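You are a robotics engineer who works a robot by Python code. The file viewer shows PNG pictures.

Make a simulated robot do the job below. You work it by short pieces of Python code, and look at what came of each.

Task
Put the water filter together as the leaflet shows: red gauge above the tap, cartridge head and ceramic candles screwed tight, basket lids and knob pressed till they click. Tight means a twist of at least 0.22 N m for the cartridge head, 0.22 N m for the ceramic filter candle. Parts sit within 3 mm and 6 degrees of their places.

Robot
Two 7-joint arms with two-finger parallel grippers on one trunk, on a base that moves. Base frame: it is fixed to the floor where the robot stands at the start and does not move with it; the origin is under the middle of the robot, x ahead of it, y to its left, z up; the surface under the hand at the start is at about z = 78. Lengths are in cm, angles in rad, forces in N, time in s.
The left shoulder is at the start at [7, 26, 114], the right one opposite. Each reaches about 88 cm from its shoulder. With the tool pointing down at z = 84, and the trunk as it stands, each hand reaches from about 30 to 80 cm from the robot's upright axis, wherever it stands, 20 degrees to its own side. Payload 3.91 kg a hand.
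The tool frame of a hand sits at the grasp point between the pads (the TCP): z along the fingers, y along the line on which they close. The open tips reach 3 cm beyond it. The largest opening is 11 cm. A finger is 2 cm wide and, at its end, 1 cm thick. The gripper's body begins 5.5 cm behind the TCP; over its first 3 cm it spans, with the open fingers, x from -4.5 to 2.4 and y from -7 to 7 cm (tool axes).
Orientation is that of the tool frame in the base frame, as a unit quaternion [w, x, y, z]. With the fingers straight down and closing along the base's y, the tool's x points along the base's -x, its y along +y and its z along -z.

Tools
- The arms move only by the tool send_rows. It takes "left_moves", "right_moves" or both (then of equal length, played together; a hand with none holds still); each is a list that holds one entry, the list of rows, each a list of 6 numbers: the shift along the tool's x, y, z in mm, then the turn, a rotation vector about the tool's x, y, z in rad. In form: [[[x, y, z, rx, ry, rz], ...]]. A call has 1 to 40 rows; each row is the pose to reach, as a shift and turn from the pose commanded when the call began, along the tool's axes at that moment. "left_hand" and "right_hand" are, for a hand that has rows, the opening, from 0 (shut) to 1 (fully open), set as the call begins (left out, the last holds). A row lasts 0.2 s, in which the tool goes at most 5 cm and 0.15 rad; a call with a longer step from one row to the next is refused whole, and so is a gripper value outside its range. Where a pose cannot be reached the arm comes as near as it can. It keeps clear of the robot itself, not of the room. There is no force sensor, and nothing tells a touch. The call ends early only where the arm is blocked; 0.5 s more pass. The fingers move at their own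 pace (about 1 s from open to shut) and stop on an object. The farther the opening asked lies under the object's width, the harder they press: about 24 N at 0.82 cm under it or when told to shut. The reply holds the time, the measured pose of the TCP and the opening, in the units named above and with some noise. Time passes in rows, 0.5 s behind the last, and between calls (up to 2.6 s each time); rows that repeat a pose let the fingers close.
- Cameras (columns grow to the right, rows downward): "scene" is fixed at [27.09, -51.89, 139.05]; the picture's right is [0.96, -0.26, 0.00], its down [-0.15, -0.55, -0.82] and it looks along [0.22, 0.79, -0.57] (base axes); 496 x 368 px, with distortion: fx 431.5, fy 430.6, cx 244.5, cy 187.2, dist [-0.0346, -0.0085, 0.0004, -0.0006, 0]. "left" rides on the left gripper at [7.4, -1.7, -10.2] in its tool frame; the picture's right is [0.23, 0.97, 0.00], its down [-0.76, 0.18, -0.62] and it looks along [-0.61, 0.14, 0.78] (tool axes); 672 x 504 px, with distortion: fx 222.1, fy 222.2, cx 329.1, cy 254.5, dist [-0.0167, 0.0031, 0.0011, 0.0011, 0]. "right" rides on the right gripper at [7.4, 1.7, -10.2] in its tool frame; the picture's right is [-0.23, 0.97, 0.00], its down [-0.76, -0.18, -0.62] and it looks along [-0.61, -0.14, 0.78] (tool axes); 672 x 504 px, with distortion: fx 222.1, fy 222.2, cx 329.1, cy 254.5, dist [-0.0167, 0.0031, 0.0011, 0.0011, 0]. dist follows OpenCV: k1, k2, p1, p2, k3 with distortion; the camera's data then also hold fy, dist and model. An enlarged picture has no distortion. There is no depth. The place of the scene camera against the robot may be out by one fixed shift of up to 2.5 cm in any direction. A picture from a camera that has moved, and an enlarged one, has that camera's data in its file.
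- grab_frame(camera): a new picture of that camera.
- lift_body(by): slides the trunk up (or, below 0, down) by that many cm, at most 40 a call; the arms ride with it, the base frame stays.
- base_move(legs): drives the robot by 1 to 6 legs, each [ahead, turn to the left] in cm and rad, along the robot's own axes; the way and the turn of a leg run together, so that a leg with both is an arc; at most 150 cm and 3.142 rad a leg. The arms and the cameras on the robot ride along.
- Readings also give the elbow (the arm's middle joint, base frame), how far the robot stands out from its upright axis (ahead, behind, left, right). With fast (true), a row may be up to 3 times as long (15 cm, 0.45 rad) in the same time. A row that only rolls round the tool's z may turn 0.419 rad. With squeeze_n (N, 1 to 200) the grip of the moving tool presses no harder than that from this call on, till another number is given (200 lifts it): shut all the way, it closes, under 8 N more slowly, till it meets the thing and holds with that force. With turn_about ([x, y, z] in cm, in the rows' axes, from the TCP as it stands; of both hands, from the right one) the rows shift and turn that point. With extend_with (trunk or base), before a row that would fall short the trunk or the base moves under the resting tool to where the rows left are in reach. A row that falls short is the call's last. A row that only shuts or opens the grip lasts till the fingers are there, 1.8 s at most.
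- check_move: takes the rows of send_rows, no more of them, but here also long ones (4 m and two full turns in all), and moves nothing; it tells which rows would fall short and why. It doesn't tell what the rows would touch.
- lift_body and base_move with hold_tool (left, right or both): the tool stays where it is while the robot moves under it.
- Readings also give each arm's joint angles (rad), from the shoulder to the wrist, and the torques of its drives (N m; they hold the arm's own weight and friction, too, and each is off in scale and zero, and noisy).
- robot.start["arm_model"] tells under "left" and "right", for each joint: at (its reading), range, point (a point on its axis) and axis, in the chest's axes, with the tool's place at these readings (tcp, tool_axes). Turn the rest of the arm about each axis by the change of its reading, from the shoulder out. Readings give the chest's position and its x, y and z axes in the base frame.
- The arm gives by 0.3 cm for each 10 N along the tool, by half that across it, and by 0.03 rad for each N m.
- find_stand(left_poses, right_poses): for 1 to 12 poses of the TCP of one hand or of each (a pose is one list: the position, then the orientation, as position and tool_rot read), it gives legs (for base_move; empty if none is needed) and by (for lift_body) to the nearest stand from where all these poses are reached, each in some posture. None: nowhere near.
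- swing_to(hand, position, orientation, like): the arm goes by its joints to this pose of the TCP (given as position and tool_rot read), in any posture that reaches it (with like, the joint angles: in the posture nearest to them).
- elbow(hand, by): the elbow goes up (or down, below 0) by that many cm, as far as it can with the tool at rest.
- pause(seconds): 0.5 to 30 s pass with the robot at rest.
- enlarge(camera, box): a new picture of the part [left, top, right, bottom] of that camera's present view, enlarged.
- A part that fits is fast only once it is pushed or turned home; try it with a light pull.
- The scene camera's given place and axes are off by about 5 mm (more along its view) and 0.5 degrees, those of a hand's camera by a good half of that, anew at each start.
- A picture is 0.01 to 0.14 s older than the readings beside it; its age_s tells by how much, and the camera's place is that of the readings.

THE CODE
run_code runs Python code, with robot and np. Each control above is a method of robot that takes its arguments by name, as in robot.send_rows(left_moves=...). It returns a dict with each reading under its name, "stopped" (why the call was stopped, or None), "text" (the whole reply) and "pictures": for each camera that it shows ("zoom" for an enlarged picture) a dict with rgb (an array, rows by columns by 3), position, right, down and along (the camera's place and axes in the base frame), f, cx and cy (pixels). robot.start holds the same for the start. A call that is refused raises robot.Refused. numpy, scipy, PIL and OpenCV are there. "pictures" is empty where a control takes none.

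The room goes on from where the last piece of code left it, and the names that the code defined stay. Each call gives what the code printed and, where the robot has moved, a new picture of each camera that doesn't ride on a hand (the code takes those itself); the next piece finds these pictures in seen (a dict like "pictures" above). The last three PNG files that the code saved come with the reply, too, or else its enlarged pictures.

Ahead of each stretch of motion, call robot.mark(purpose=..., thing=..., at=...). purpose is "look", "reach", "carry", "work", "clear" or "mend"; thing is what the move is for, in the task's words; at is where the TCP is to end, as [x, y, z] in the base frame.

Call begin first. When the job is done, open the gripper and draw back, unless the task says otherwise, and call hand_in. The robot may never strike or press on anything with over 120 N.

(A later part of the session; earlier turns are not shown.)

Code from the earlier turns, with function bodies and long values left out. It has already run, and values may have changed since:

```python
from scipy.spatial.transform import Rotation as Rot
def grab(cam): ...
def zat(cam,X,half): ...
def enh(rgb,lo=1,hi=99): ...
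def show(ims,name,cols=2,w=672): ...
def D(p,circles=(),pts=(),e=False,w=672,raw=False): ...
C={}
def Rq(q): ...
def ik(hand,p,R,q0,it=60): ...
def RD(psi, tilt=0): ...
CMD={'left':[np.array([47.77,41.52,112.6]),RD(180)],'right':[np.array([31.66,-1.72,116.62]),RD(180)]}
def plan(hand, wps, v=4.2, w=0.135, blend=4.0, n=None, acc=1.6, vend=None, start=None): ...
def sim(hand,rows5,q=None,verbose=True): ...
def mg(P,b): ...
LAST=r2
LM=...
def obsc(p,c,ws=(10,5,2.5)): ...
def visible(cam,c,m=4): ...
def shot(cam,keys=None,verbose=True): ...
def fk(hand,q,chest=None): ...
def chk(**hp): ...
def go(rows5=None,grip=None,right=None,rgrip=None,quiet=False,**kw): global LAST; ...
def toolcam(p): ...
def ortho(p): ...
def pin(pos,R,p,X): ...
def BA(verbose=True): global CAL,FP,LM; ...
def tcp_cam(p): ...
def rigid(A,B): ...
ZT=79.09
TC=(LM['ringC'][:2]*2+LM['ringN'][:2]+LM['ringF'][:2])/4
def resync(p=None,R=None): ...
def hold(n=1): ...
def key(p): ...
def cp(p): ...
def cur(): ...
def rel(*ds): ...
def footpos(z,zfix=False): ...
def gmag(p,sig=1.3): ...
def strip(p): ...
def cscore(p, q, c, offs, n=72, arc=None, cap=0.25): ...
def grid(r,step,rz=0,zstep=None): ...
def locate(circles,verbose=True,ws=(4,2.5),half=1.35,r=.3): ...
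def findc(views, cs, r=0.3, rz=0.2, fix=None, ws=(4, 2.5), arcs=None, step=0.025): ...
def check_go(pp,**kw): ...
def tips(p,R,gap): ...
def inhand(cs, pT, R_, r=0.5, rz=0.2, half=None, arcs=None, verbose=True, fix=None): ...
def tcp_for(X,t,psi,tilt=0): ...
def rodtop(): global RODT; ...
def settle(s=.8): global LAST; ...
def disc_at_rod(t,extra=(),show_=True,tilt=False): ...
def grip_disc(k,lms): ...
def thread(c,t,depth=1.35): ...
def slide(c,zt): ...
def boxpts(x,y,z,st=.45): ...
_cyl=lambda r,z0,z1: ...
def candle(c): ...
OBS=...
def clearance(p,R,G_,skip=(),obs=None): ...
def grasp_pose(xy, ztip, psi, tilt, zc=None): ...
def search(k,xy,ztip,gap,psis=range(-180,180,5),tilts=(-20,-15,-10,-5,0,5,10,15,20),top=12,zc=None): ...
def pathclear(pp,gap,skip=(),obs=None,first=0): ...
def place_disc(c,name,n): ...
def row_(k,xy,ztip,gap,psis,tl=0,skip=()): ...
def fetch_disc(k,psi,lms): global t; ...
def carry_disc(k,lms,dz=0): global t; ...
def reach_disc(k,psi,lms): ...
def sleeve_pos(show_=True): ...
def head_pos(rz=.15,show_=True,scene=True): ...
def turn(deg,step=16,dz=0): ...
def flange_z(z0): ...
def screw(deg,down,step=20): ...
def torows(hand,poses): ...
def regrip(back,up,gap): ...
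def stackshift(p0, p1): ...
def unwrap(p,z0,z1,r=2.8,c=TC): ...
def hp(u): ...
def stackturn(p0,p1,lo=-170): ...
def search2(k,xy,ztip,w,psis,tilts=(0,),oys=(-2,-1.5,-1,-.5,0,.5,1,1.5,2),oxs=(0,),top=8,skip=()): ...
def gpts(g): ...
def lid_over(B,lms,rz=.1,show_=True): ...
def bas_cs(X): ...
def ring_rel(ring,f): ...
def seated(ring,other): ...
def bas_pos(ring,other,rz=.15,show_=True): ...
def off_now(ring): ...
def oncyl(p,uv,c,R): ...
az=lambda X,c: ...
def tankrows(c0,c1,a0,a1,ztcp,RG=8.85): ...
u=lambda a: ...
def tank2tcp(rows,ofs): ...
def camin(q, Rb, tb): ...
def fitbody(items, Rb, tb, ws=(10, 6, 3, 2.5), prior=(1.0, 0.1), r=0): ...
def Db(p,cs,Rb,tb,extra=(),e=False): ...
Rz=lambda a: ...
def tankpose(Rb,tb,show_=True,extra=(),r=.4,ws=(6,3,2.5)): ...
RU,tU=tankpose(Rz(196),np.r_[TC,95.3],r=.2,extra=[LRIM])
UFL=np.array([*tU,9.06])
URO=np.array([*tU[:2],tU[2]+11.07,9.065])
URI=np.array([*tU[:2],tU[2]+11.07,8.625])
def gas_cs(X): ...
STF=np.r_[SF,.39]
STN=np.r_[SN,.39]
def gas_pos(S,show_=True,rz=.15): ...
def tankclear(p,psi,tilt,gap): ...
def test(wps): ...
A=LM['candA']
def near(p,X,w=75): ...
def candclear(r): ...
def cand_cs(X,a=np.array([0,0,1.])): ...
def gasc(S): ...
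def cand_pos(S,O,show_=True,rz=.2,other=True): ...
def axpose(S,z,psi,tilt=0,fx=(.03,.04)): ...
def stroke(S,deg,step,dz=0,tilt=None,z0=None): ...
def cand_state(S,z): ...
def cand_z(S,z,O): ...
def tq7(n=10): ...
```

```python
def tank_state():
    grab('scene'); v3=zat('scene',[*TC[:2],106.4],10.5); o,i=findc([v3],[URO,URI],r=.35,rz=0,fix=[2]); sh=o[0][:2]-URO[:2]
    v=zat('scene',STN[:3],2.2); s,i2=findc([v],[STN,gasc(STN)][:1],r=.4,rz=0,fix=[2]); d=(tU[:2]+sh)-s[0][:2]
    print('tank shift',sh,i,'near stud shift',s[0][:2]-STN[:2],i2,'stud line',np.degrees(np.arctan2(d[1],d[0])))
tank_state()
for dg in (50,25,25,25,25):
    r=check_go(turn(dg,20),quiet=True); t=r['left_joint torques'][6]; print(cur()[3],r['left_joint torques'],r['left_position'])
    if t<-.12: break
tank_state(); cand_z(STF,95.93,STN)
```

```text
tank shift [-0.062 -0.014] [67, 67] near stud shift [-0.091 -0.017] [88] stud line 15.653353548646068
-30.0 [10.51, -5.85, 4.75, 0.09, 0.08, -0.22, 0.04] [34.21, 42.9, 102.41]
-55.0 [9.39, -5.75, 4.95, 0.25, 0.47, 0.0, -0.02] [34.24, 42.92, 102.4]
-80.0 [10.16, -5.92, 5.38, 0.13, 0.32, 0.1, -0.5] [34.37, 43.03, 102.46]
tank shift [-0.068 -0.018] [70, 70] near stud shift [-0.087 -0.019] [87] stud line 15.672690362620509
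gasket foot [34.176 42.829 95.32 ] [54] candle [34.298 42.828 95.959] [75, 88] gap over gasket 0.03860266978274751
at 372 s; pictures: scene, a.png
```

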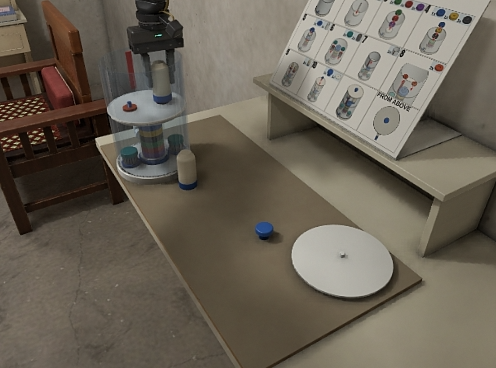

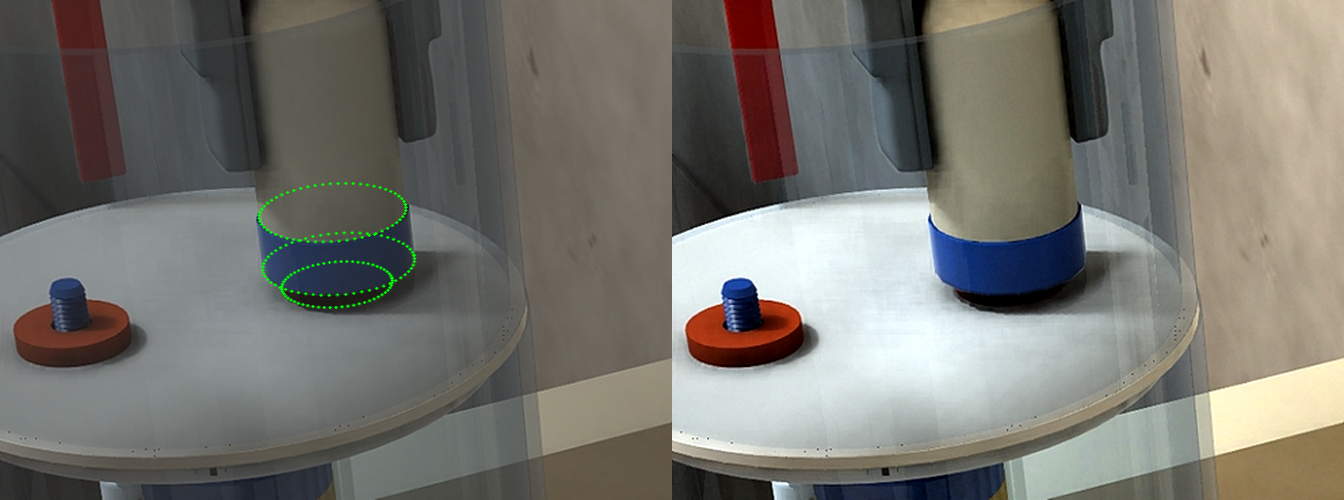

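```python
settle(.5); print(LAST['left_joint torques'],LAST['left_tool_rot'],Rot.from_matrix(Rq(LAST['left_tool_rot'])@CMD['left'][1].T).as_rotvec())
OBS['lower']=[(30.47,41.95,79.09,106.42,9.1),(30.53,41.97,79.09,81.1,9.5)]
PS,TL=-60,11
st=cur(); st[2]=102.45
gA=np.array([A[0],A[1],85.8]); ax=-RD(PS,TL)[:,2]; out=np.array([np.cos(np.radians(PS)),np.sin(np.radians(PS)),0])
for z in (85.8,88,92,96,100,104,108,110): 
    print(z,[clearance(np.r_[A[:2],z]+out*o,RD(PS,TL),gpts(5.6),skip=('candA',)) for o in (0,1,2)])
pp=plan('left',[(st[0],st[1],112.5,st[3],0),(*(np.r_[A[:2],112]+out*2),PS,TL),(*(np.r_[A[:2],99]+out*1.5),PS,TL),(A[0],A[1],92,PS,TL)],start=st,blend=[2.5,4,4],vend=1.0)
print(len(pp),[pathclear(pp[i:i+1],5.6,skip=('candA',))[:2] for i in range(len(pp))]); print(np.round(pp,1)); sim('left',np.vstack([pp,[[*gA,PS,TL]]]))
```

```text
[10.49, -6.22, 5.1, 0.36, 0.29, 0.02, -0.46] [0.001, 0.77, -0.638, 0.0] [-0.002  0.001  0.012]
85.8 [(1.06, 'lower'), (2.06, 'lower'), (3.06, 'lower')]
88 [(1.06, 'lower'), (2.06, 'lower'), (3.06, 'lower')]
92 [(1.06, 'lower'), (2.06, 'lower'), (3.06, 'lower')]
96 [(1.06, 'lower'), (2.06, 'lower'), (3.06, 'lower')]
100 [(1.84, 'lower'), (2.55, 'lower'), (3.41, 'lower')]
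104 [(2.87, 'lower'), (3.85, 'lower'), (4.82, 'lower')]
108 [(2.87, 'lower'), (3.85, 'lower'), (4.82, 'lower')]
110 [(2.99, 'lower'), (3.93, 'lower'), (4.89, 'lower')]
14 [(-6.07, 'lower'), (-3.66, 'lower'), (0.25, 'lower'), (2.96, 'lower'), (2.8, 'lower'), (2.87, 'lower'), (4.19, 'lower'), (4.65, 'lower'), (4.5, 'lower'), (2.59, 'lower'), (1.93, 'lower'), (1.45, 'lower'), (1.15, 'lower'), (1.06, 'lower')]
[[ 34.3  43.  103.4 -80.    0. ]
 [ 34.3  43.  105.8 -80.    0. ]
 [ 34.3  43.  109.7 -80.    0. ]
 [ 34.9  40.9 112.4 -77.1   1.6]
 [ 35.9  37.1 112.3 -71.8   4.5]
 [ 36.9  33.3 112.2 -66.4   7.5]
 [ 37.8  29.8 111.  -61.3  10.3]
 [ 38.   28.9 107.3 -60.   11. ]
 [ 37.9  29.1 103.3 -60.   11. ]
 [ 37.7  29.3  99.4 -60.   11. ]
 [ 37.5  29.8  96.1 -60.   11. ]
 [ 37.2  30.2  93.8 -60.   11. ]
 [ 37.1  30.4  92.5 -60.   11. ]
 [ 37.   30.5  92.  -60.   11. ]]
left 15 q [ 1.558  0.533 -2.251  1.786 -1.088 -0.113 -1.388] elbow [ 33.045  42.995 126.751] err 0.0
at 372 s; pictures: scene
```

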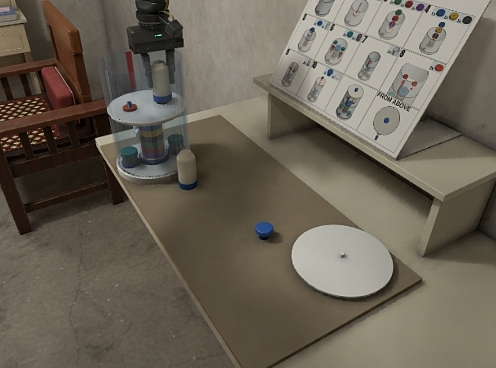

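```python
gA=np.r_[A[:2],85.8]+out*.2
q=sim('left',np.vstack([pp,[[*gA,PS,TL]]])); pts=fk('left',q)[2]; print(pts)
a_=np.linspace(0,2*np.pi,180); rim=np.c_[30.47+9.1*np.cos(a_),41.95+9.1*np.sin(a_),np.full(180,106.4)]
def segd(P,Q_): 
    t=np.clip((rim-P)@(Q_-P)/np.sum((Q_-P)**2),0,1); return np.linalg.norm(rim-(P+t[:,None]*(Q_-P)),axis=1).min()
ds=[round(segd(pts[i],pts[i+1]),1) for i in range(2,6)]; print(ds)
if min(ds)>6.5:
    robot.mark(purpose='clear',thing='first ceramic candle, screwed tight',at=[34.33,42.98,112.5])
    r=go(rel((0,0,.45,1)),grip=4.85,quiet=True)
    if r['left_finger_gap']<4.6: r=go(hold(),quiet=True)
    st=cur()
    pp=plan('left',[(st[0],st[1],113,st[3],0),(*(np.r_[A[:2],112.5]+out*2),PS,TL),(*(np.r_[A[:2],99]+out*1.7),PS,TL),(gA[0],gA[1],92,PS,TL)],blend=[2.5,4,4],vend=1.0)
    robot.mark(purpose='reach',thing='second ceramic candle',at=list(np.round(gA,2)))
    r=check_go(pp); settle(.5)
    pT,R_,pics=locate([A,[A[0],A[1],ZT,2.19],[A[0],A[1],ZT+1.59,2.1]]); print(R_.T@(A[:3]-pT))
    a=grab('left'); grab('scene'); b=zat('scene',[33,38,100],14); c=zat('left',A[:3]-[0,0,3],5.5); d=zat('scene',[30.5,42,98],7)
    show([a['rgb'],b['rgb'],D(c,cand_cs([A[0],A[1],ZT])),d['rgb']],'a.png')
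```

```text
left 15 q [ 1.558  0.529 -2.249  1.782 -1.089 -0.111 -1.386] elbow [ 33.128  42.829 126.737] err 0.0
[[ -0.74   18.59  129.11 ]
 [ -0.741  25.83  129.111]
 [  9.068  31.549 128.984]
 [ 33.128  42.829 126.737]
 [ 40.514  26.206 111.985]
 [ 38.963  27.192 104.45 ]
 [ 38.439  28.1    99.051]]
[np.float64(21.3), np.float64(10.4), np.float64(8.2), np.float64(8.2)]
left t 376.5 cmd [ 37.15  30.33  92.   -60.    11.  ] err [ 0.08  0.07 -0.17] [ 0.004  0.002 -0.001] gap 4.85 q [ 1.7   0.55 -2.24  1.93 -1.16 -0.04 -1.3 ] tq [21.11, -0.93, 6.7, 0.46, -0.26, -0.04, 0.1] chestz 128.98
located nz [ 0.127  0.067 -0.015 -0.    -0.001 -0.001] inl [91, 30, 47] tcp [37.161 30.45  91.956] tcp-cmd [ 0.012  0.115 -0.044] rot err [ 0.003  0.004 -0.003]
[0.643 0.061 3.78 ]
at 377 s; pictures: scene, a.png
```

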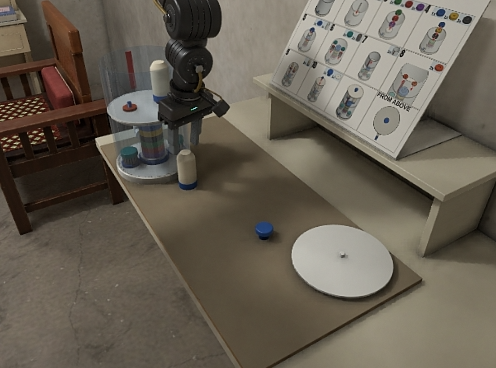

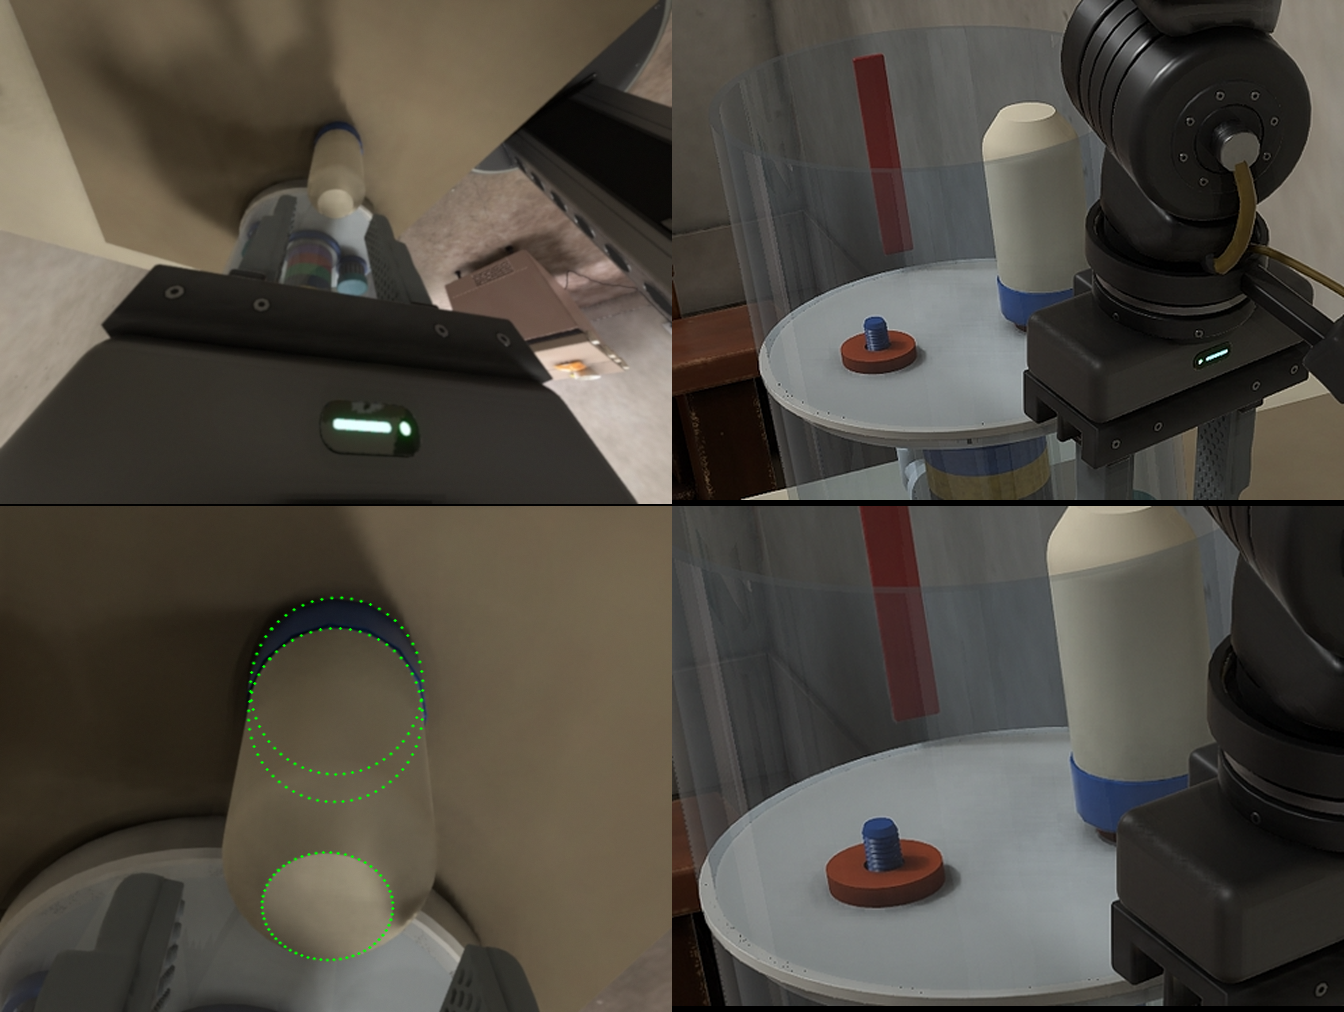

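```python
r=check_go(plan('left',[(gA[0]-.02,gA[1]-.08,85.8,PS,TL)],acc=1.0,vend=.8),grip=5.6)
r=go(hold(),grip=0)
settle(.5)
pT,R_,pics=locate([A,[A[0],A[1],ZT,2.19],[A[0],A[1],ZT+1.59,2.1]])
tC=R_.T@(np.r_[A[:2],ZT]-pT); aC=R_.T@np.array([0,0,1.]); print(tC,aC)
grab('scene'); c=zat('left',A[:3]-[0,0,4],5); d=zat('scene',A[:3]-[0,0,5],6)
show([D(c,cand_cs([A[0],A[1],ZT])),D(d,cand_cs([A[0],A[1],ZT]))],'a.png')
tank_state()
```

```text
left t 378.7 cmd [ 37.13  30.25  85.8  -60.    11.  ] err [ 0.03 -0.13 -0.04] [ 0.004  0.002 -0.001] gap 5.57 q [ 1.55  0.53 -2.22  1.81 -1.13 -0.13 -1.37] tq [20.38, -0.84, 6.57, 0.35, -0.24, -0.06, 0.06] chestz 128.7
left t 379.5 cmd [ 37.13  30.25  85.8  -60.    11.  ] err [ 0.06 -0.12 -0.06] [ 0.004  0.002 -0.001] gap 4.09 q [ 1.55  0.53 -2.22  1.81 -1.13 -0.13 -1.36] tq [20.53, -1.14, 6.85, 0.39, -0.17, 0.1, 0.05] chestz 128.7
located nz [ 0.  0. -0.  0.  0.  0.] inl [45, 30, 18] tcp [37.199 30.249 85.783] tcp-cmd [ 0.07  -0.005 -0.017] rot err [ 0.003  0.003 -0.001]
[ 1.014 -0.007  6.623] [-0.195  0.001 -0.981]
tank shift [-0.042 -0.021] [70, 61] near stud shift [-0.089 -0.015] [88] stud line 15.463011306883315
at 380 s; pictures: scene, a.png
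```

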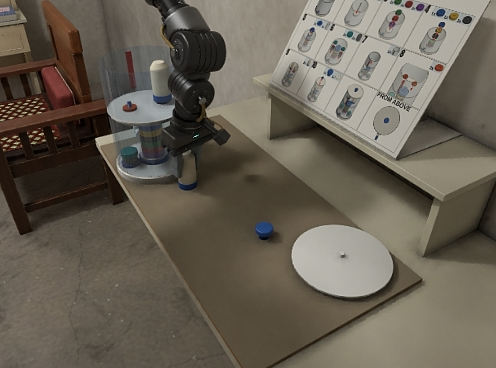

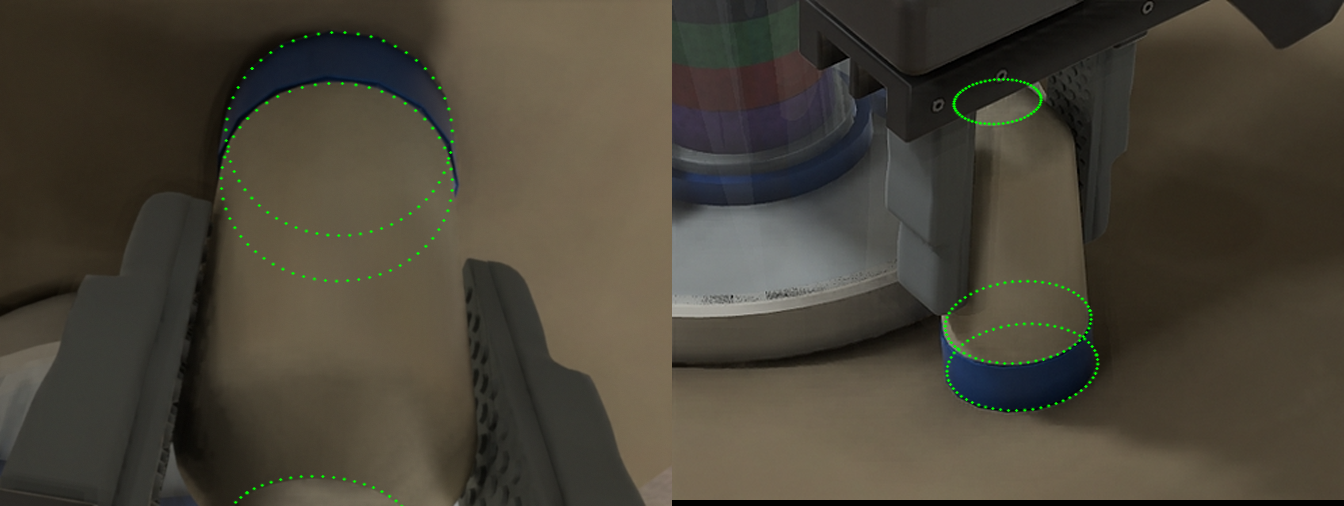

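```python
del OBS['candA']
tU0=tU.copy(); tU=tU+[-.06,-.02,0]
STN0,STF0,UFL0,URO0,URI0=[x.copy() for x in (STN,STF,UFL,URO,URI)]
STN=STN+[-.085,-.02,0,0]; STF=STF+[-.06,-.02,0,0]; UFL=UFL+[-.07,-.02,0,0]; URO=URO+[-.06,-.02,0,0]; URI=URI+[-.06,-.02,0,0]
P0=55
pre=tcp_for([*STN[:2],97.1+.6],tC,P0,TL); print(pre)
c0=cur()
pp=plan('left',[(*(np.r_[c0[:2],99]+out*1.5),PS,TL),(*(np.r_[c0[:2],115.5]+out*1.2),PS+5,TL),(pre[0],pre[1],115.5,P0,TL),(*pre,P0,TL)],blend=[5,4,2.5],acc=1.2,vend=.8)
print(len(pp),[candclear(r) for r in pp]); print([float(tankclear(r[:3],r[3],r[4],4.1)[0]) for r in pp[-7:]]); print([pathclear(pp[i:i+1],4.1)[0] for i in range(0,12)])
q=sim('left',pp); qq=q.copy()
for ps in range(P0,-91,-15):
    p=tcp_for([*STN[:2],96.3],tC,ps,TL); qq,e=ik('left',p,RD(ps,TL),qq); print(ps,np.round(qq,2),round(e,4),tankclear(p,ps,TL,4.1)[0],tankclear(p,ps,TL,4.85)[0])
chk(left=pp)
```

```text
[ 26.736  41.067 104.394]
28 [2.0, 2.21, 2.56, 3.01, 3.28, 3.34, 3.26, 3.18, 3.33, 2.82, 2.45, 2.42, 2.42, 2.42, 2.42, 2.42, 2.49, 2.8, 3.2, 3.55, 3.72, 3.67, 2.66, 2.4, 2.4, 2.4, 2.4, 2.4]
[6.75, 5.25, 2.11, 1.47, 1.32, 1.32, 1.32]
[1.39, 1.61, 1.95, 2.4, 2.89, 4.31, 4.19, 4.89, 6.88, 6.54, 6.24, 5.97]
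left 28 q [ 2.195  1.232 -2.314  2.261 -1.267  0.239  0.361] elbow [ 12.436  60.763 136.022] err 0.0001
55 [ 2.15  1.23 -2.33  2.25 -1.23  0.2   0.35] 0.0 1.32 1.0
40 [ 2.14  1.18 -2.33  2.24 -1.25  0.22  0.11] 0.0 1.71 1.42
25 [ 2.13  1.13 -2.34  2.24 -1.26  0.22 -0.12] 0.0 2.17 1.95
10 [ 2.12  1.09 -2.34  2.24 -1.27  0.21 -0.34] 0.0001 2.28 2.07
-5 [ 2.12  1.05 -2.35  2.26 -1.28  0.19 -0.56] 0.0 1.82 1.54
-20 [ 2.11  1.01 -2.35  2.28 -1.29  0.15 -0.77] 0.0 1.39 1.08
-35 [ 2.11  0.99 -2.35  2.32 -1.3   0.11 -0.98] 0.0 1.09 0.75
-50 [ 2.11  0.97 -2.35  2.35 -1.31  0.06 -1.18] 0.0 0.91 0.56
-65 [ 2.11  0.96 -2.35  2.39 -1.32  0.01 -1.39] 0.0 0.87 0.5
-80 [ 2.1   0.96 -2.35  2.43 -1.33 -0.05 -1.61] 0.0001 0.62 0.27
every row is in reach
at 380 s; pictures: scene
```

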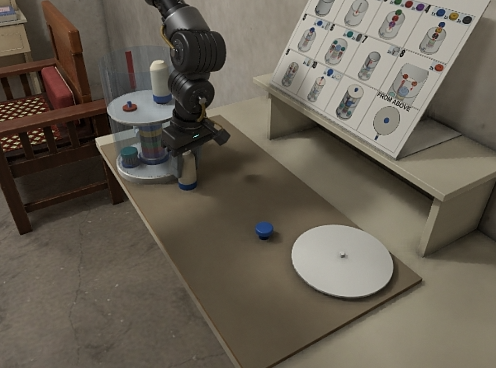

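```python
P0=70
pre=tcp_for([*STN[:2],97.1+.5],tC,P0,TL)
pp=plan('left',[(*(np.r_[c0[:2],99]+out*1.5),PS,TL),(*(np.r_[c0[:2],115.5]+out*1.2),PS+5,TL),(pre[0],pre[1],115.5,P0,TL),(*pre,P0,TL)],blend=[5,4,2.5],acc=1.2,vend=.8)
print(min(candclear(r) for r in pp),[float(tankclear(r[:3],r[3],r[4],4.1)[0]) for r in pp[-7:]])
robot.mark(purpose='carry',thing='second ceramic candle onto the near stud',at=list(np.round(pre-[0,0,1.3],2)))
r=check_go(pp); settle(.5)
def cand_pos2(S,O,show_=True):
    pT,R_,pics=locate([UFL,URO,URI,[O[0],O[1],95.92+1.59,2.1],[O[0],O[1],95.92,2.19],[O[0],O[1],104.93,1.2]],half=1.15); grab('scene')
    X=pT+R_@tC; ax_=R_@aC; a=zat('left',X+[0,0,1],4); b=zat('scene',X+[0,0,0],3.2)
    c=cand_cs(X,ax_)
    oa,ia=findc([a],c[:2],r=.25,rz=0,fix=[2],arcs=[near(a,X,80),near(a,X,80)])
    ob,ib=findc([b],c[:2],r=.25,rz=0,fix=[2],arcs=[near(b,X,80)]*2)
    print('pred off',X[:2]-S[:2],'z',X[2],'axis',ax_,'\nleft off',oa[0][:2]-S[:2],ia,'scene off',ob[0][:2]-S[:2],ib)
    if show_: show([D(a,oa+[S,gasc(S),[S[0],S[1],95.32,1.6]]),D(b,ob+[S,gasc(S)])],'a.png')
    return X,oa,ob
X,oa,ob=cand_pos2(STN,STF)
```

```text
2.0 [6.62, 5.0, 1.92, 1.3, 1.05, 1.05, 1.05]
left t 386.5 cmd [ 26.67  41.1  104.29  70.    11.  ] err [ 0.04  0.03 -0.11] [-0.     0.003 -0.005] gap 4.09 q [ 2.21  1.28 -2.31  2.3  -1.26  0.21  0.61] tq [11.88, -8.63, 7.95, -0.14, 0.06, 0.16, 0.06] chestz 128.85
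located nz [-0.051  0.044 -0.168  0.003 -0.001 -0.   ] inl [28, 21, 12, 57, 27, 87] tcp [ 26.639  41.268 104.339] tcp-cmd [-0.035  0.167  0.044] rot err [-0.002  0.004 -0.005]
pred off [-0.06   0.155] z 97.6452621077686 axis [ 0.003 -0.003  1.   ] 
left off [-0.06   0.155] [32, 0] scene off [-0.026  0.253] [98, 94]
at 387 s; pictures: scene, a.png
```

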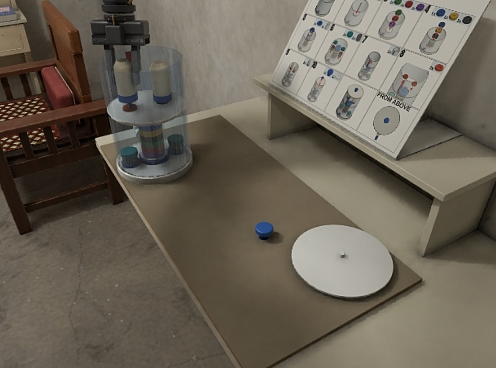

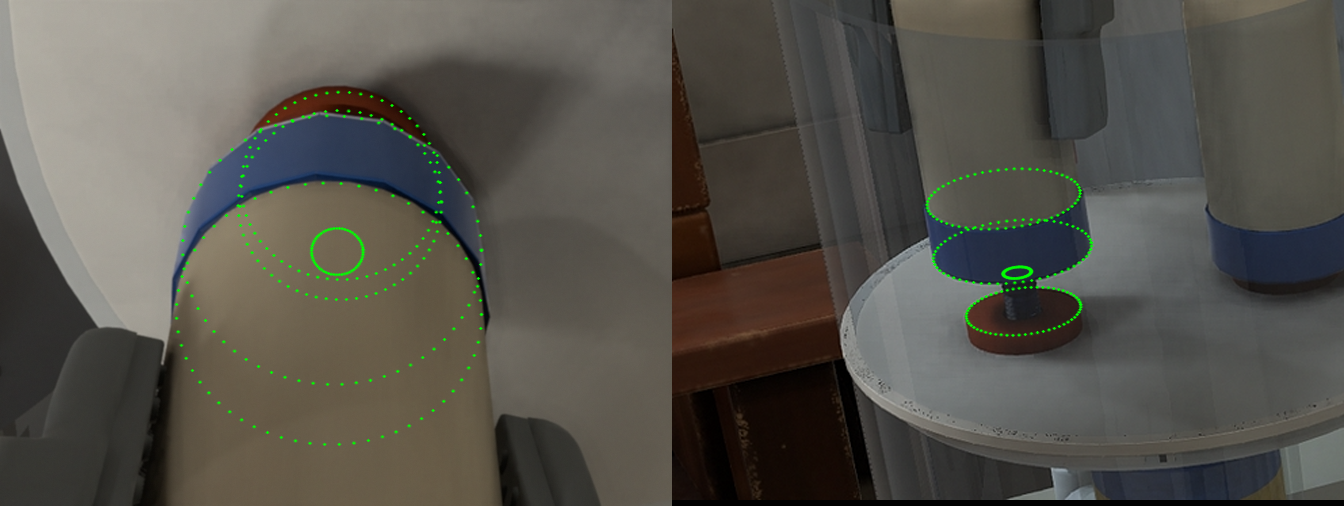

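```python
r=check_go(rel((.02,-.09,-.25),(.02,-.11,-.48))); settle(.5)
X,oa,ob=cand_pos2(STN,STF)
```

```text
left t 387.7 cmd [ 26.69  40.99 103.81  70.    11.  ] err [ 0.14  0.14 -0.02] [ 0.     0.006 -0.007] gap 4.09 q [ 2.19  1.27 -2.31  2.3  -1.25  0.2   0.62] tq [12.05, -8.33, 7.96, -0.25, 0.15, 0.07, 0.06] chestz 128.85
located nz [-0.231 -0.04  -0.12   0.002 -0.001 -0.   ] inl [28, 17, 18, 50, 34, 91] tcp [ 26.724  41.085 103.79 ] tcp-cmd [ 0.03   0.094 -0.025] rot err [-0.002  0.003 -0.007]
pred off [ 0.027 -0.027] z 97.09617204961053 axis [ 0.003 -0.003  1.   ] 
left off [ 0.027 -0.027] [27, 0] scene off [0.045 0.077] [97, 94]
at 388 s; pictures: scene, a.png
```

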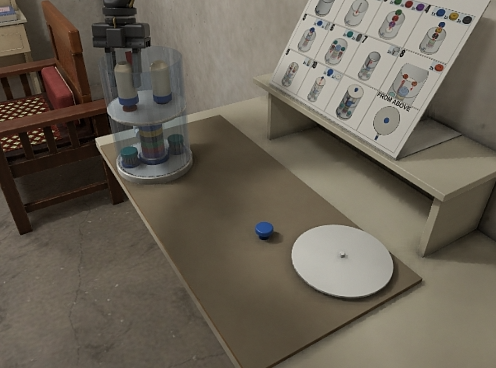

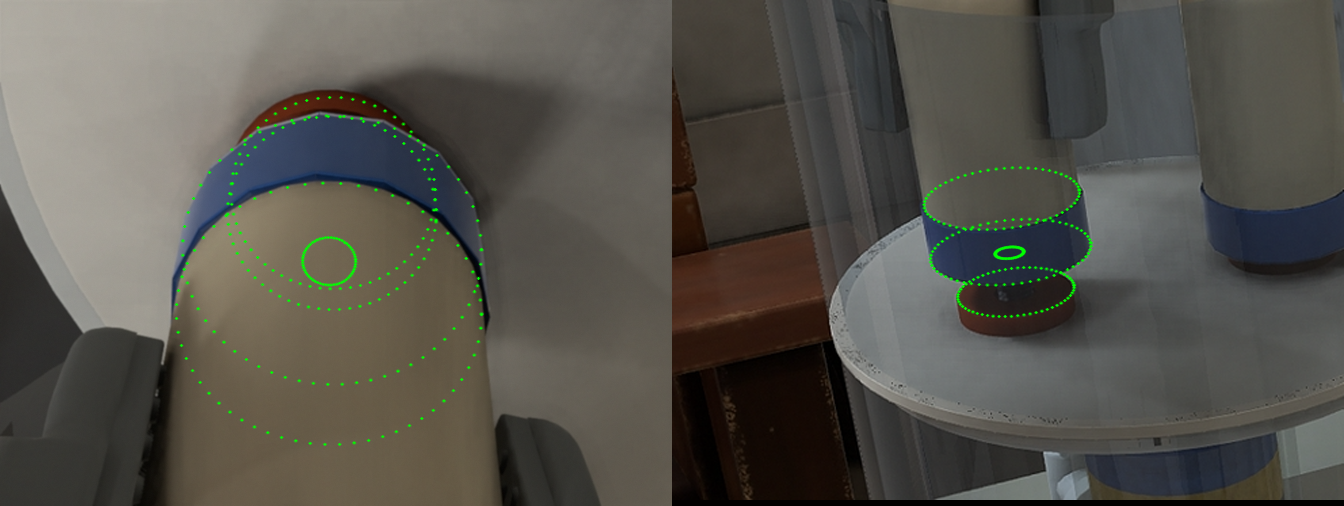

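```python
r=check_go(rel((-.02,0,-.2),(-.02,0,-.45)),quiet=False)
dz=r['left_position'][2]-cur()[2]
if r['left_joint torques'][0]>10.3:
    r=check_go(rel((0,0,-.25),(0,0,-.5)))
settle(.5)
X,oa,ob=cand_pos2(STN,STF)
```

```text
left t 388.8 cmd [ 26.67  40.99 103.36  70.    11.  ] err [ 0.1   0.16 -0.  ] [-0.     0.003 -0.005] gap 4.09 q [ 2.18  1.28 -2.31  2.3  -1.24  0.18  0.61] tq [11.16, -8.23, 7.66, -0.33, 0.18, 0.07, 0.01] chestz 128.85
left t 389.7 cmd [ 26.67  40.99 102.86  70.    11.  ] err [ 0.11  0.06 -0.  ] [-0.002  0.002 -0.007] gap 4.09 q [ 2.11  1.29 -2.25  2.29 -1.25  0.17  0.61] tq [10.8, -7.26, 6.8, 0.21, 0.24, 0.4, 0.01] chestz 129.06
located nz [-0.179 -0.065 -0.166  0.001 -0.002  0.002] inl [50, 17, 18, 51, 25, 90] tcp [ 26.669  41.091 102.987] tcp-cmd [-0.006  0.1    0.123] rot err [-0.004 -0.    -0.004]
pred off [-0.006 -0.039] z 96.29378027513398 axis [-0.001 -0.     1.   ] 
left off [ 0.004 -0.006] [47, 88] scene off [0.001 0.029] [85, 92]
at 390 s; pictures: scene, a.png
```

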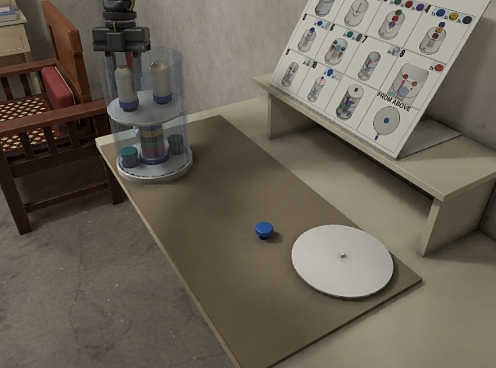

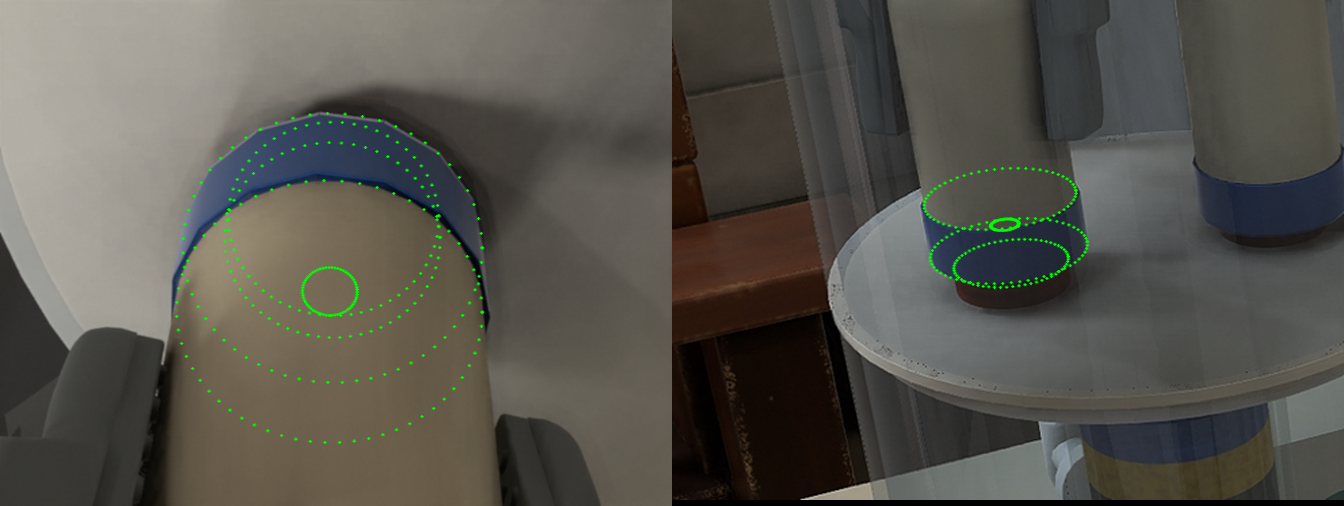

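```python
robot.mark(purpose='work',thing='screw the second ceramic candle onto the near stud',at=[26.6,40.85,102.4])
c0=cur(); n=16; w=np.ones(n); w[0]=w[-1]=.5; s=np.cumsum(w)/w.sum()
o0=c0[:3]-tcp_for([*STN[:2],96.3],tC,70,11); o1=np.array([.05,-.02,o0[2]-.14])
pp=np.array([[*(tcp_for([*STN[:2],96.3],tC,70-120*k,11)+o0+(o1-o0)*k),70-120*k,11] for k in s])
r=check_go(pp)
r=go(rel((0,0,.2)),grip=4.8,quiet=True)
if r['left_finger_gap']<4.55: r=go(hold(),quiet=True)
print(r['left_finger_gap'])
c0=cur(); pc=np.array([STN0[0]+.02,STN0[1]-.04])
up=np.array([[*(c0[:2]+(pc-c0[:2])*k),c0[2]+(102.8-c0[2])*k,-50,11*(1-k)] for k in (.5,1)])
n=12; w=np.ones(n); w[0]=w[-1]=.5; s=np.cumsum(w)/w.sum()
pp=np.vstack([up,[[*pc,102.8,-50+242*k,0] for k in s]])
print([float(tankclear(r_[:3],r_[3],r_[4],4.85)[0]) for r_ in pp]); sim('left',pp)
grab('scene'); tank_state.__call__ if False else None
cand_z2=None
```

```text
left t 393.9 cmd [ 26.79  40.62 102.72 -50.    11.  ] err [0.15 0.04 0.15] [0.003 0.003 0.001] gap 4.09 q [ 2.06  0.98 -2.29  2.37 -1.36  0.06 -1.16] tq [12.09, -6.13, 5.5, -0.23, 0.04, -0.21, 0.0] chestz 128.94
4.76
[0.59, 0.58, 0.68, 1.09, 1.67, 1.69, 1.1, 0.69, 0.55, 0.56, 0.64, 1.01, 1.54, 1.91]
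left 14 q [ 2.139  1.166 -2.318  2.389 -1.268 -0.008  2.92 ] elbow [ 14.713  59.718 136.494] err 0.0
at 395 s; pictures: scene
```

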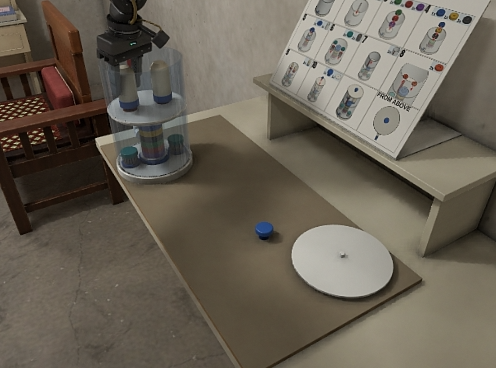

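```python
pc=np.array([26.62,40.82])
up=np.array([[*(c0[:2]+(pc-c0[:2])*k),c0[2]+(102.8-c0[2])*k,-50,11*(1-k)] for k in (.5,1)])
pp=np.vstack([up,[[*pc,102.8,-50+241*k,0] for k in s]])
r=check_go(pp)
r=go(hold(),grip=0,quiet=True); print(r['left_finger_gap'],r['left_joint torques'])
r=screw(330,.25,step=22); settle(.5)
def tank_state2():
    grab('scene'); v3=zat('scene',[*TC[:2],106.4],10.5); o,i=findc([v3],[URO0,URI0],r=.35,rz=0,fix=[2]); sh=o[0][:2]-URO0[:2]
    out_=[]
    for S in (STN0,STF0):
        X=np.array([*(S[:2]+sh),96.]); b=zat('scene',X,2.4)
        c,ic=findc([b],cand_cs(X)[:2],r=.001,rz=.4,fix=[1],arcs=[near(b,X,85)]*2); out_.append(D(b,c)); print('candle',c[0][:3],'dx',round(c[0][0]-X[0],2),ic)
    print('tank shift',sh,i); show(out_,'a.png')
tank_state2()
```

```text
left t 398.1 cmd [ 26.62  40.82 102.8  191.     0.  ] err [ 0.11 -0.05 -0.04] [-0.002 -0.    -0.002] gap 4.76 q [ 2.14  1.17 -2.32  2.41 -1.26 -0.02  2.92] tq [12.28, -7.08, 6.68, 0.02, -0.11, -0.08, 0.07] chestz 129.13
4.05 [11.73, -7.8, 6.69, -0.31, 0.0, -0.05, 0.07]
left t 403.0 cmd [  26.62   40.82  102.55 -139.      0.  ] err [ 0.   -0.13  0.21] [-0.001 -0.003 -0.005] gap 4.05 q [ 2.09  1.19 -2.25  2.41 -1.3  -0.01 -2.85] tq [11.63, -6.33, 6.25, -0.62, -0.22, -0.19, -0.04] chestz 129.06
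candle [26.585 40.896 96.182] dx -0.02 [74, 85]
candle [34.339 43.069 95.857] dx 0.04 [78, 81]
tank shift [-0.056  0.026] [71, 60]
at 403 s; pictures: scene, a.png
```

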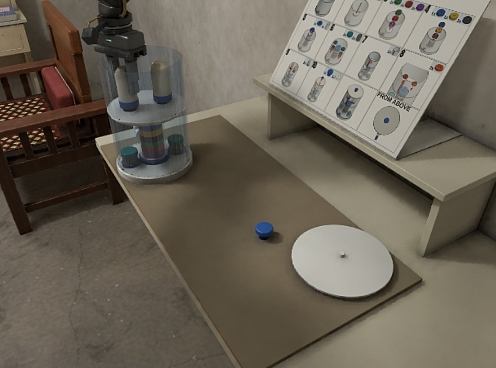

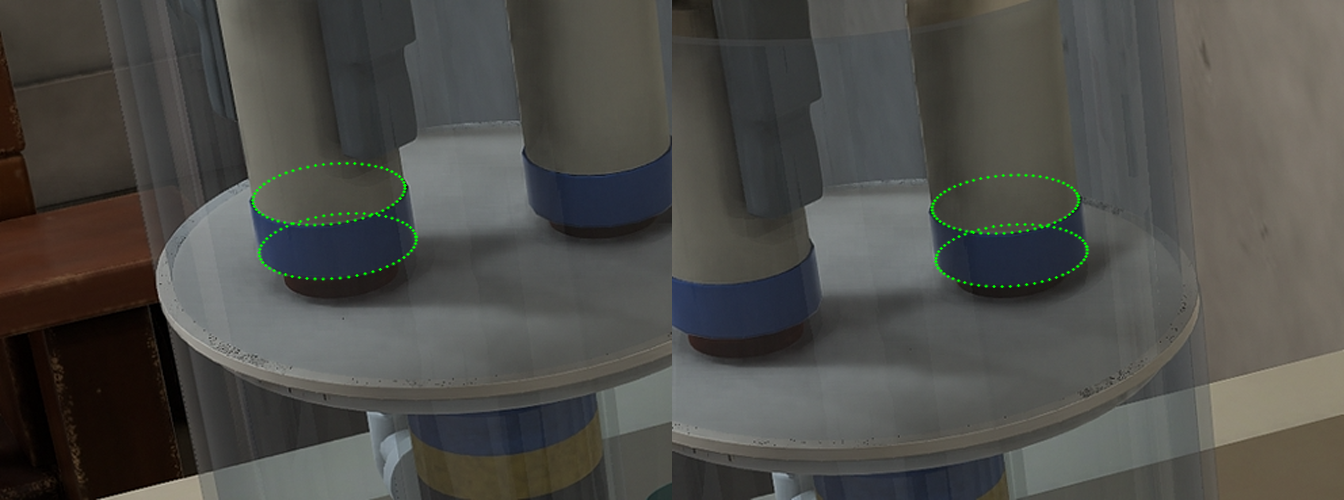

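```python
regrip(330,.12,4.8)
r=screw(330,.25,step=22); settle(.5)
tank_state2()
```

```text
regripped 4.09 [26.69, 40.82, 102.64] [11.84, -7.52, 6.9, -0.02, 0.06, -0.03, 0.05]
left t 412.9 cmd [  26.62   40.82  102.42 -139.      0.  ] err [ 0.16 -0.06 -0.03] [-0.001  0.002 -0.001] gap 4.09 q [ 2.08  1.18 -2.24  2.41 -1.3  -0.02 -2.84] tq [11.57, -6.51, 7.15, -0.08, 0.0, -0.18, 0.04] chestz 129.1
candle [26.593 40.821 96.04 ] dx -0.02 [74, 88]
candle [34.341 42.994 95.866] dx 0.03 [81, 81]
tank shift [-0.049 -0.049] [61, 62]
at 413 s; pictures: scene, a.png
```

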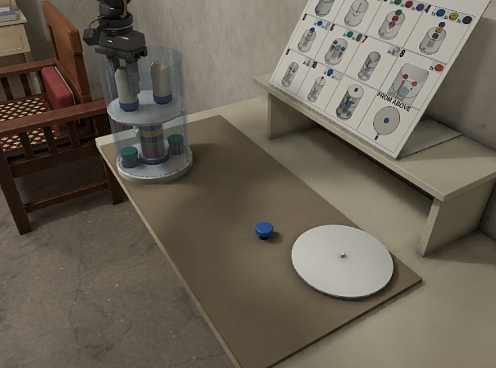

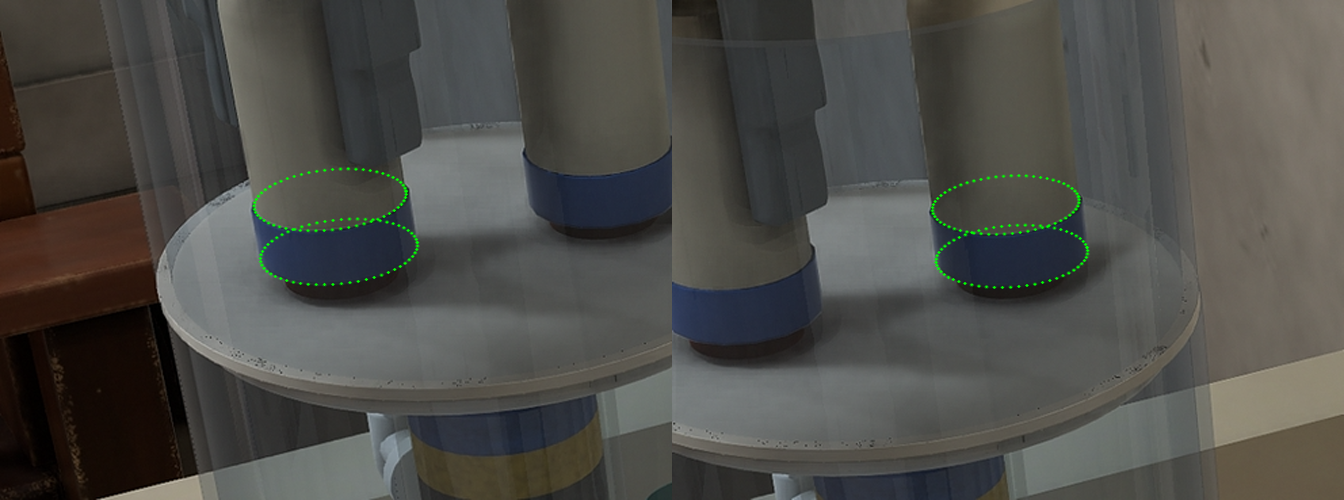

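```python
regrip(331,.1,4.8)
r=screw(235,.55,step=20)
t=r['left_joint torques'][6]
for dg in (22,20,18,16,14,11):
    if t<-.12: break
    r=check_go(turn(dg,20),quiet=True); t=r['left_joint torques'][6]; print(cur()[3],r['left_joint torques'],r['left_position'],r['left_joint angles'][6])
tank_state2()
```

```text
regripped 4.09 [26.68, 40.81, 102.27] [12.11, -8.49, 6.84, -0.35, -0.13, 0.11, 0.1]
left t 422.1 cmd [ 26.62  40.82 101.97 -43.     0.  ] err [-0.03 -0.02  0.29] [0.003 0.001 0.001] gap 4.09 q [ 2.11  1.18 -2.29  2.41 -1.28 -0.02 -1.17] tq [9.5, -6.75, 5.0, -0.01, -0.3, -0.21, -0.02] chestz 128.89
-65.0 [10.3, -6.01, 5.53, -0.09, -0.12, -0.11, 0.05] [26.58, 40.79, 102.25] -1.548
-85.0 [10.65, -7.2, 5.98, -0.56, -0.2, -0.38, -0.02] [26.57, 40.79, 102.24] -1.895
-103.0 [10.02, -6.2, 5.72, -0.65, 0.03, -0.22, -0.06] [26.55, 40.79, 102.23] -2.208
-119.0 [10.05, -5.72, 5.75, -0.29, 0.18, -0.38, -0.42] [26.58, 40.82, 102.23] -2.48
candle [26.636 40.77  95.931] dx -0.01 [85, 87]
candle [34.399 42.943 95.844] dx 0.05 [75, 82]
tank shift [-0.015 -0.1  ] [60, 64]
at 426 s; pictures: scene, a.png
```

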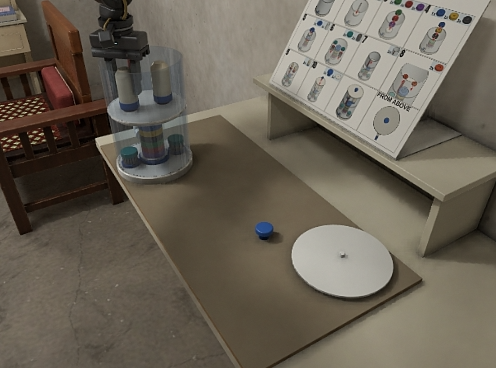

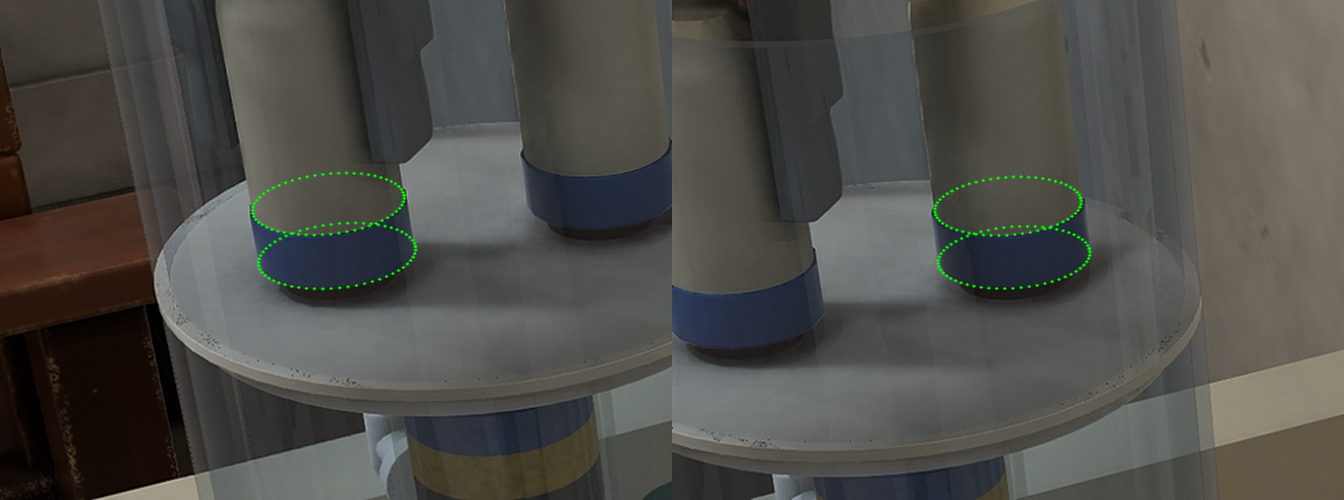

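```python
K=C['knob']; L=LM['lid']
a=zat('scene',K[:3]-[0,0,1],2.6); b=zat('scene',L[:3]+[0,0,.5],2.2); c=zat('scene',L[:3],10.5); d=zat('scene',[L[0]-3,L[1]-8.5,79.7],2.5)
show([D(a,[K,[K[0],K[1],ZT,1.0],[K[0],K[1],K[2]-1.0,1.75]],e=True),D(b,[[L[0],L[1],80.25,.5],[L[0],L[1],81.4,.5]],e=True),D(c,[L]),enh(d['rgb'])],'a.png')
st=cur()
for tl in (18,22,26):
    g1=grasp_pose(K[:2],ZT+.55,155,tl,zc=81.1); g2=grasp_pose(L[:2],80.25+.55,155,tl,zc=82.25)
    print(tl,g1,g2)
    test([(st[0],st[1],113,st[3],0),(40,25,112,60,tl/2),(*(g1+[0,0,12]),155,tl),(*g1,155,tl),(*(g1+[0,0,5]),155,tl),(*(g2+[0,0,3]),155,tl),(*(g2-[0,0,1.2]),155,tl)])
```

```text
Traceback (most recent call last):
  File "code164", line 3, in <module>
    a=zat('scene',K[:3]-[0,0,1],2.6); b=zat('scene',L[:3]+[0,0,.5],2.2); c=zat('scene',L[:3],10.5); d=zat('scene',[L[0]-3,L[1]-8.5,79.7],2.5)
  File "code7", line 8, in zat
    pts=proj(b,[X+half*np.array(v) for v in ([1,0,0],[-1,0,0],[0,1,0],[0,-1,0],[0,0,.7],[0,0,-.7],[.7,.7,0],[-.7,.7,0],[.7,-.7,0],[-.7,-.7,0])])
  File "code4", line 15, in proj
    uv,_=cv2.projectPoints(c,np.zeros(3),np.zeros(3),K(p),np.array(p.get('dist',np.zeros(5)),float))
                                                     ~^^^
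TypeError: 'numpy.ndarray' object is not callable
at 426 s; pictures: none, as the robot has not moved
```

```python
def K(p): return np.array([[p['f'],0,p['cx']],[0,p.get('fy',p['f']),p['cy']],[0,0,1.]])
KN=C['knob']; LD=LM['lid']
a=zat('scene',KN[:3]-[0,0,1],2.6); b=zat('scene',LD[:3]+[0,0,.5],2.2); c=zat('scene',LD[:3],10.5); d=zat('scene',[LD[0]-3,LD[1]-8.5,79.7],2.5)
show([D(a,[KN,[KN[0],KN[1],ZT,1.0],[KN[0],KN[1],KN[2]-1.0,1.75]],e=True),D(b,[[LD[0],LD[1],80.25,.5],[LD[0],LD[1],81.4,.5]],e=True),D(c,[LD]),enh(d['rgb'])],'a.png')
st=cur()
for tl in (18,22,26):
    g1=grasp_pose(KN[:2],ZT+.55,155,tl,zc=81.1); g2=grasp_pose(LD[:2],80.25+.55,155,tl,zc=82.25)
    print(tl,g1,g2)
    test([(st[0],st[1],113,st[3],0),(40,25,112,60,tl/2),(*(g1+[0,0,12]),155,tl),(*g1,155,tl),(*(g1+[0,0,5]),155,tl),(*(g2+[0,0,3]),155,tl),(*(g2-[0,0,1.2]),155,tl)])
```

```text
18 [48.35   8.731 82.802] [60.266 -1.898 83.962]
left 16 q [ 1.247 -0.367 -2.409  0.263 -0.712  0.39   2.199] elbow [ 31.303  10.302 115.93 ] err 0.0
every row is in reach
22 [48.23   8.787 82.796] [60.145 -1.841 83.956]
left 16 q [ 1.267 -0.224 -2.023  0.507 -0.769  0.014  2.007] elbow [ 33.467  14.693 116.965] err 0.0001
every row is in reach
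26 [48.111  8.842 82.775] [60.025 -1.785 83.935]
left 16 q [ 1.267 -0.136 -1.965  0.69  -0.71  -0.137  2.021] elbow [ 34.315  17.875 116.884] err 0.0001
every row is in reach
at 426 s; pictures: scene, a.png
```

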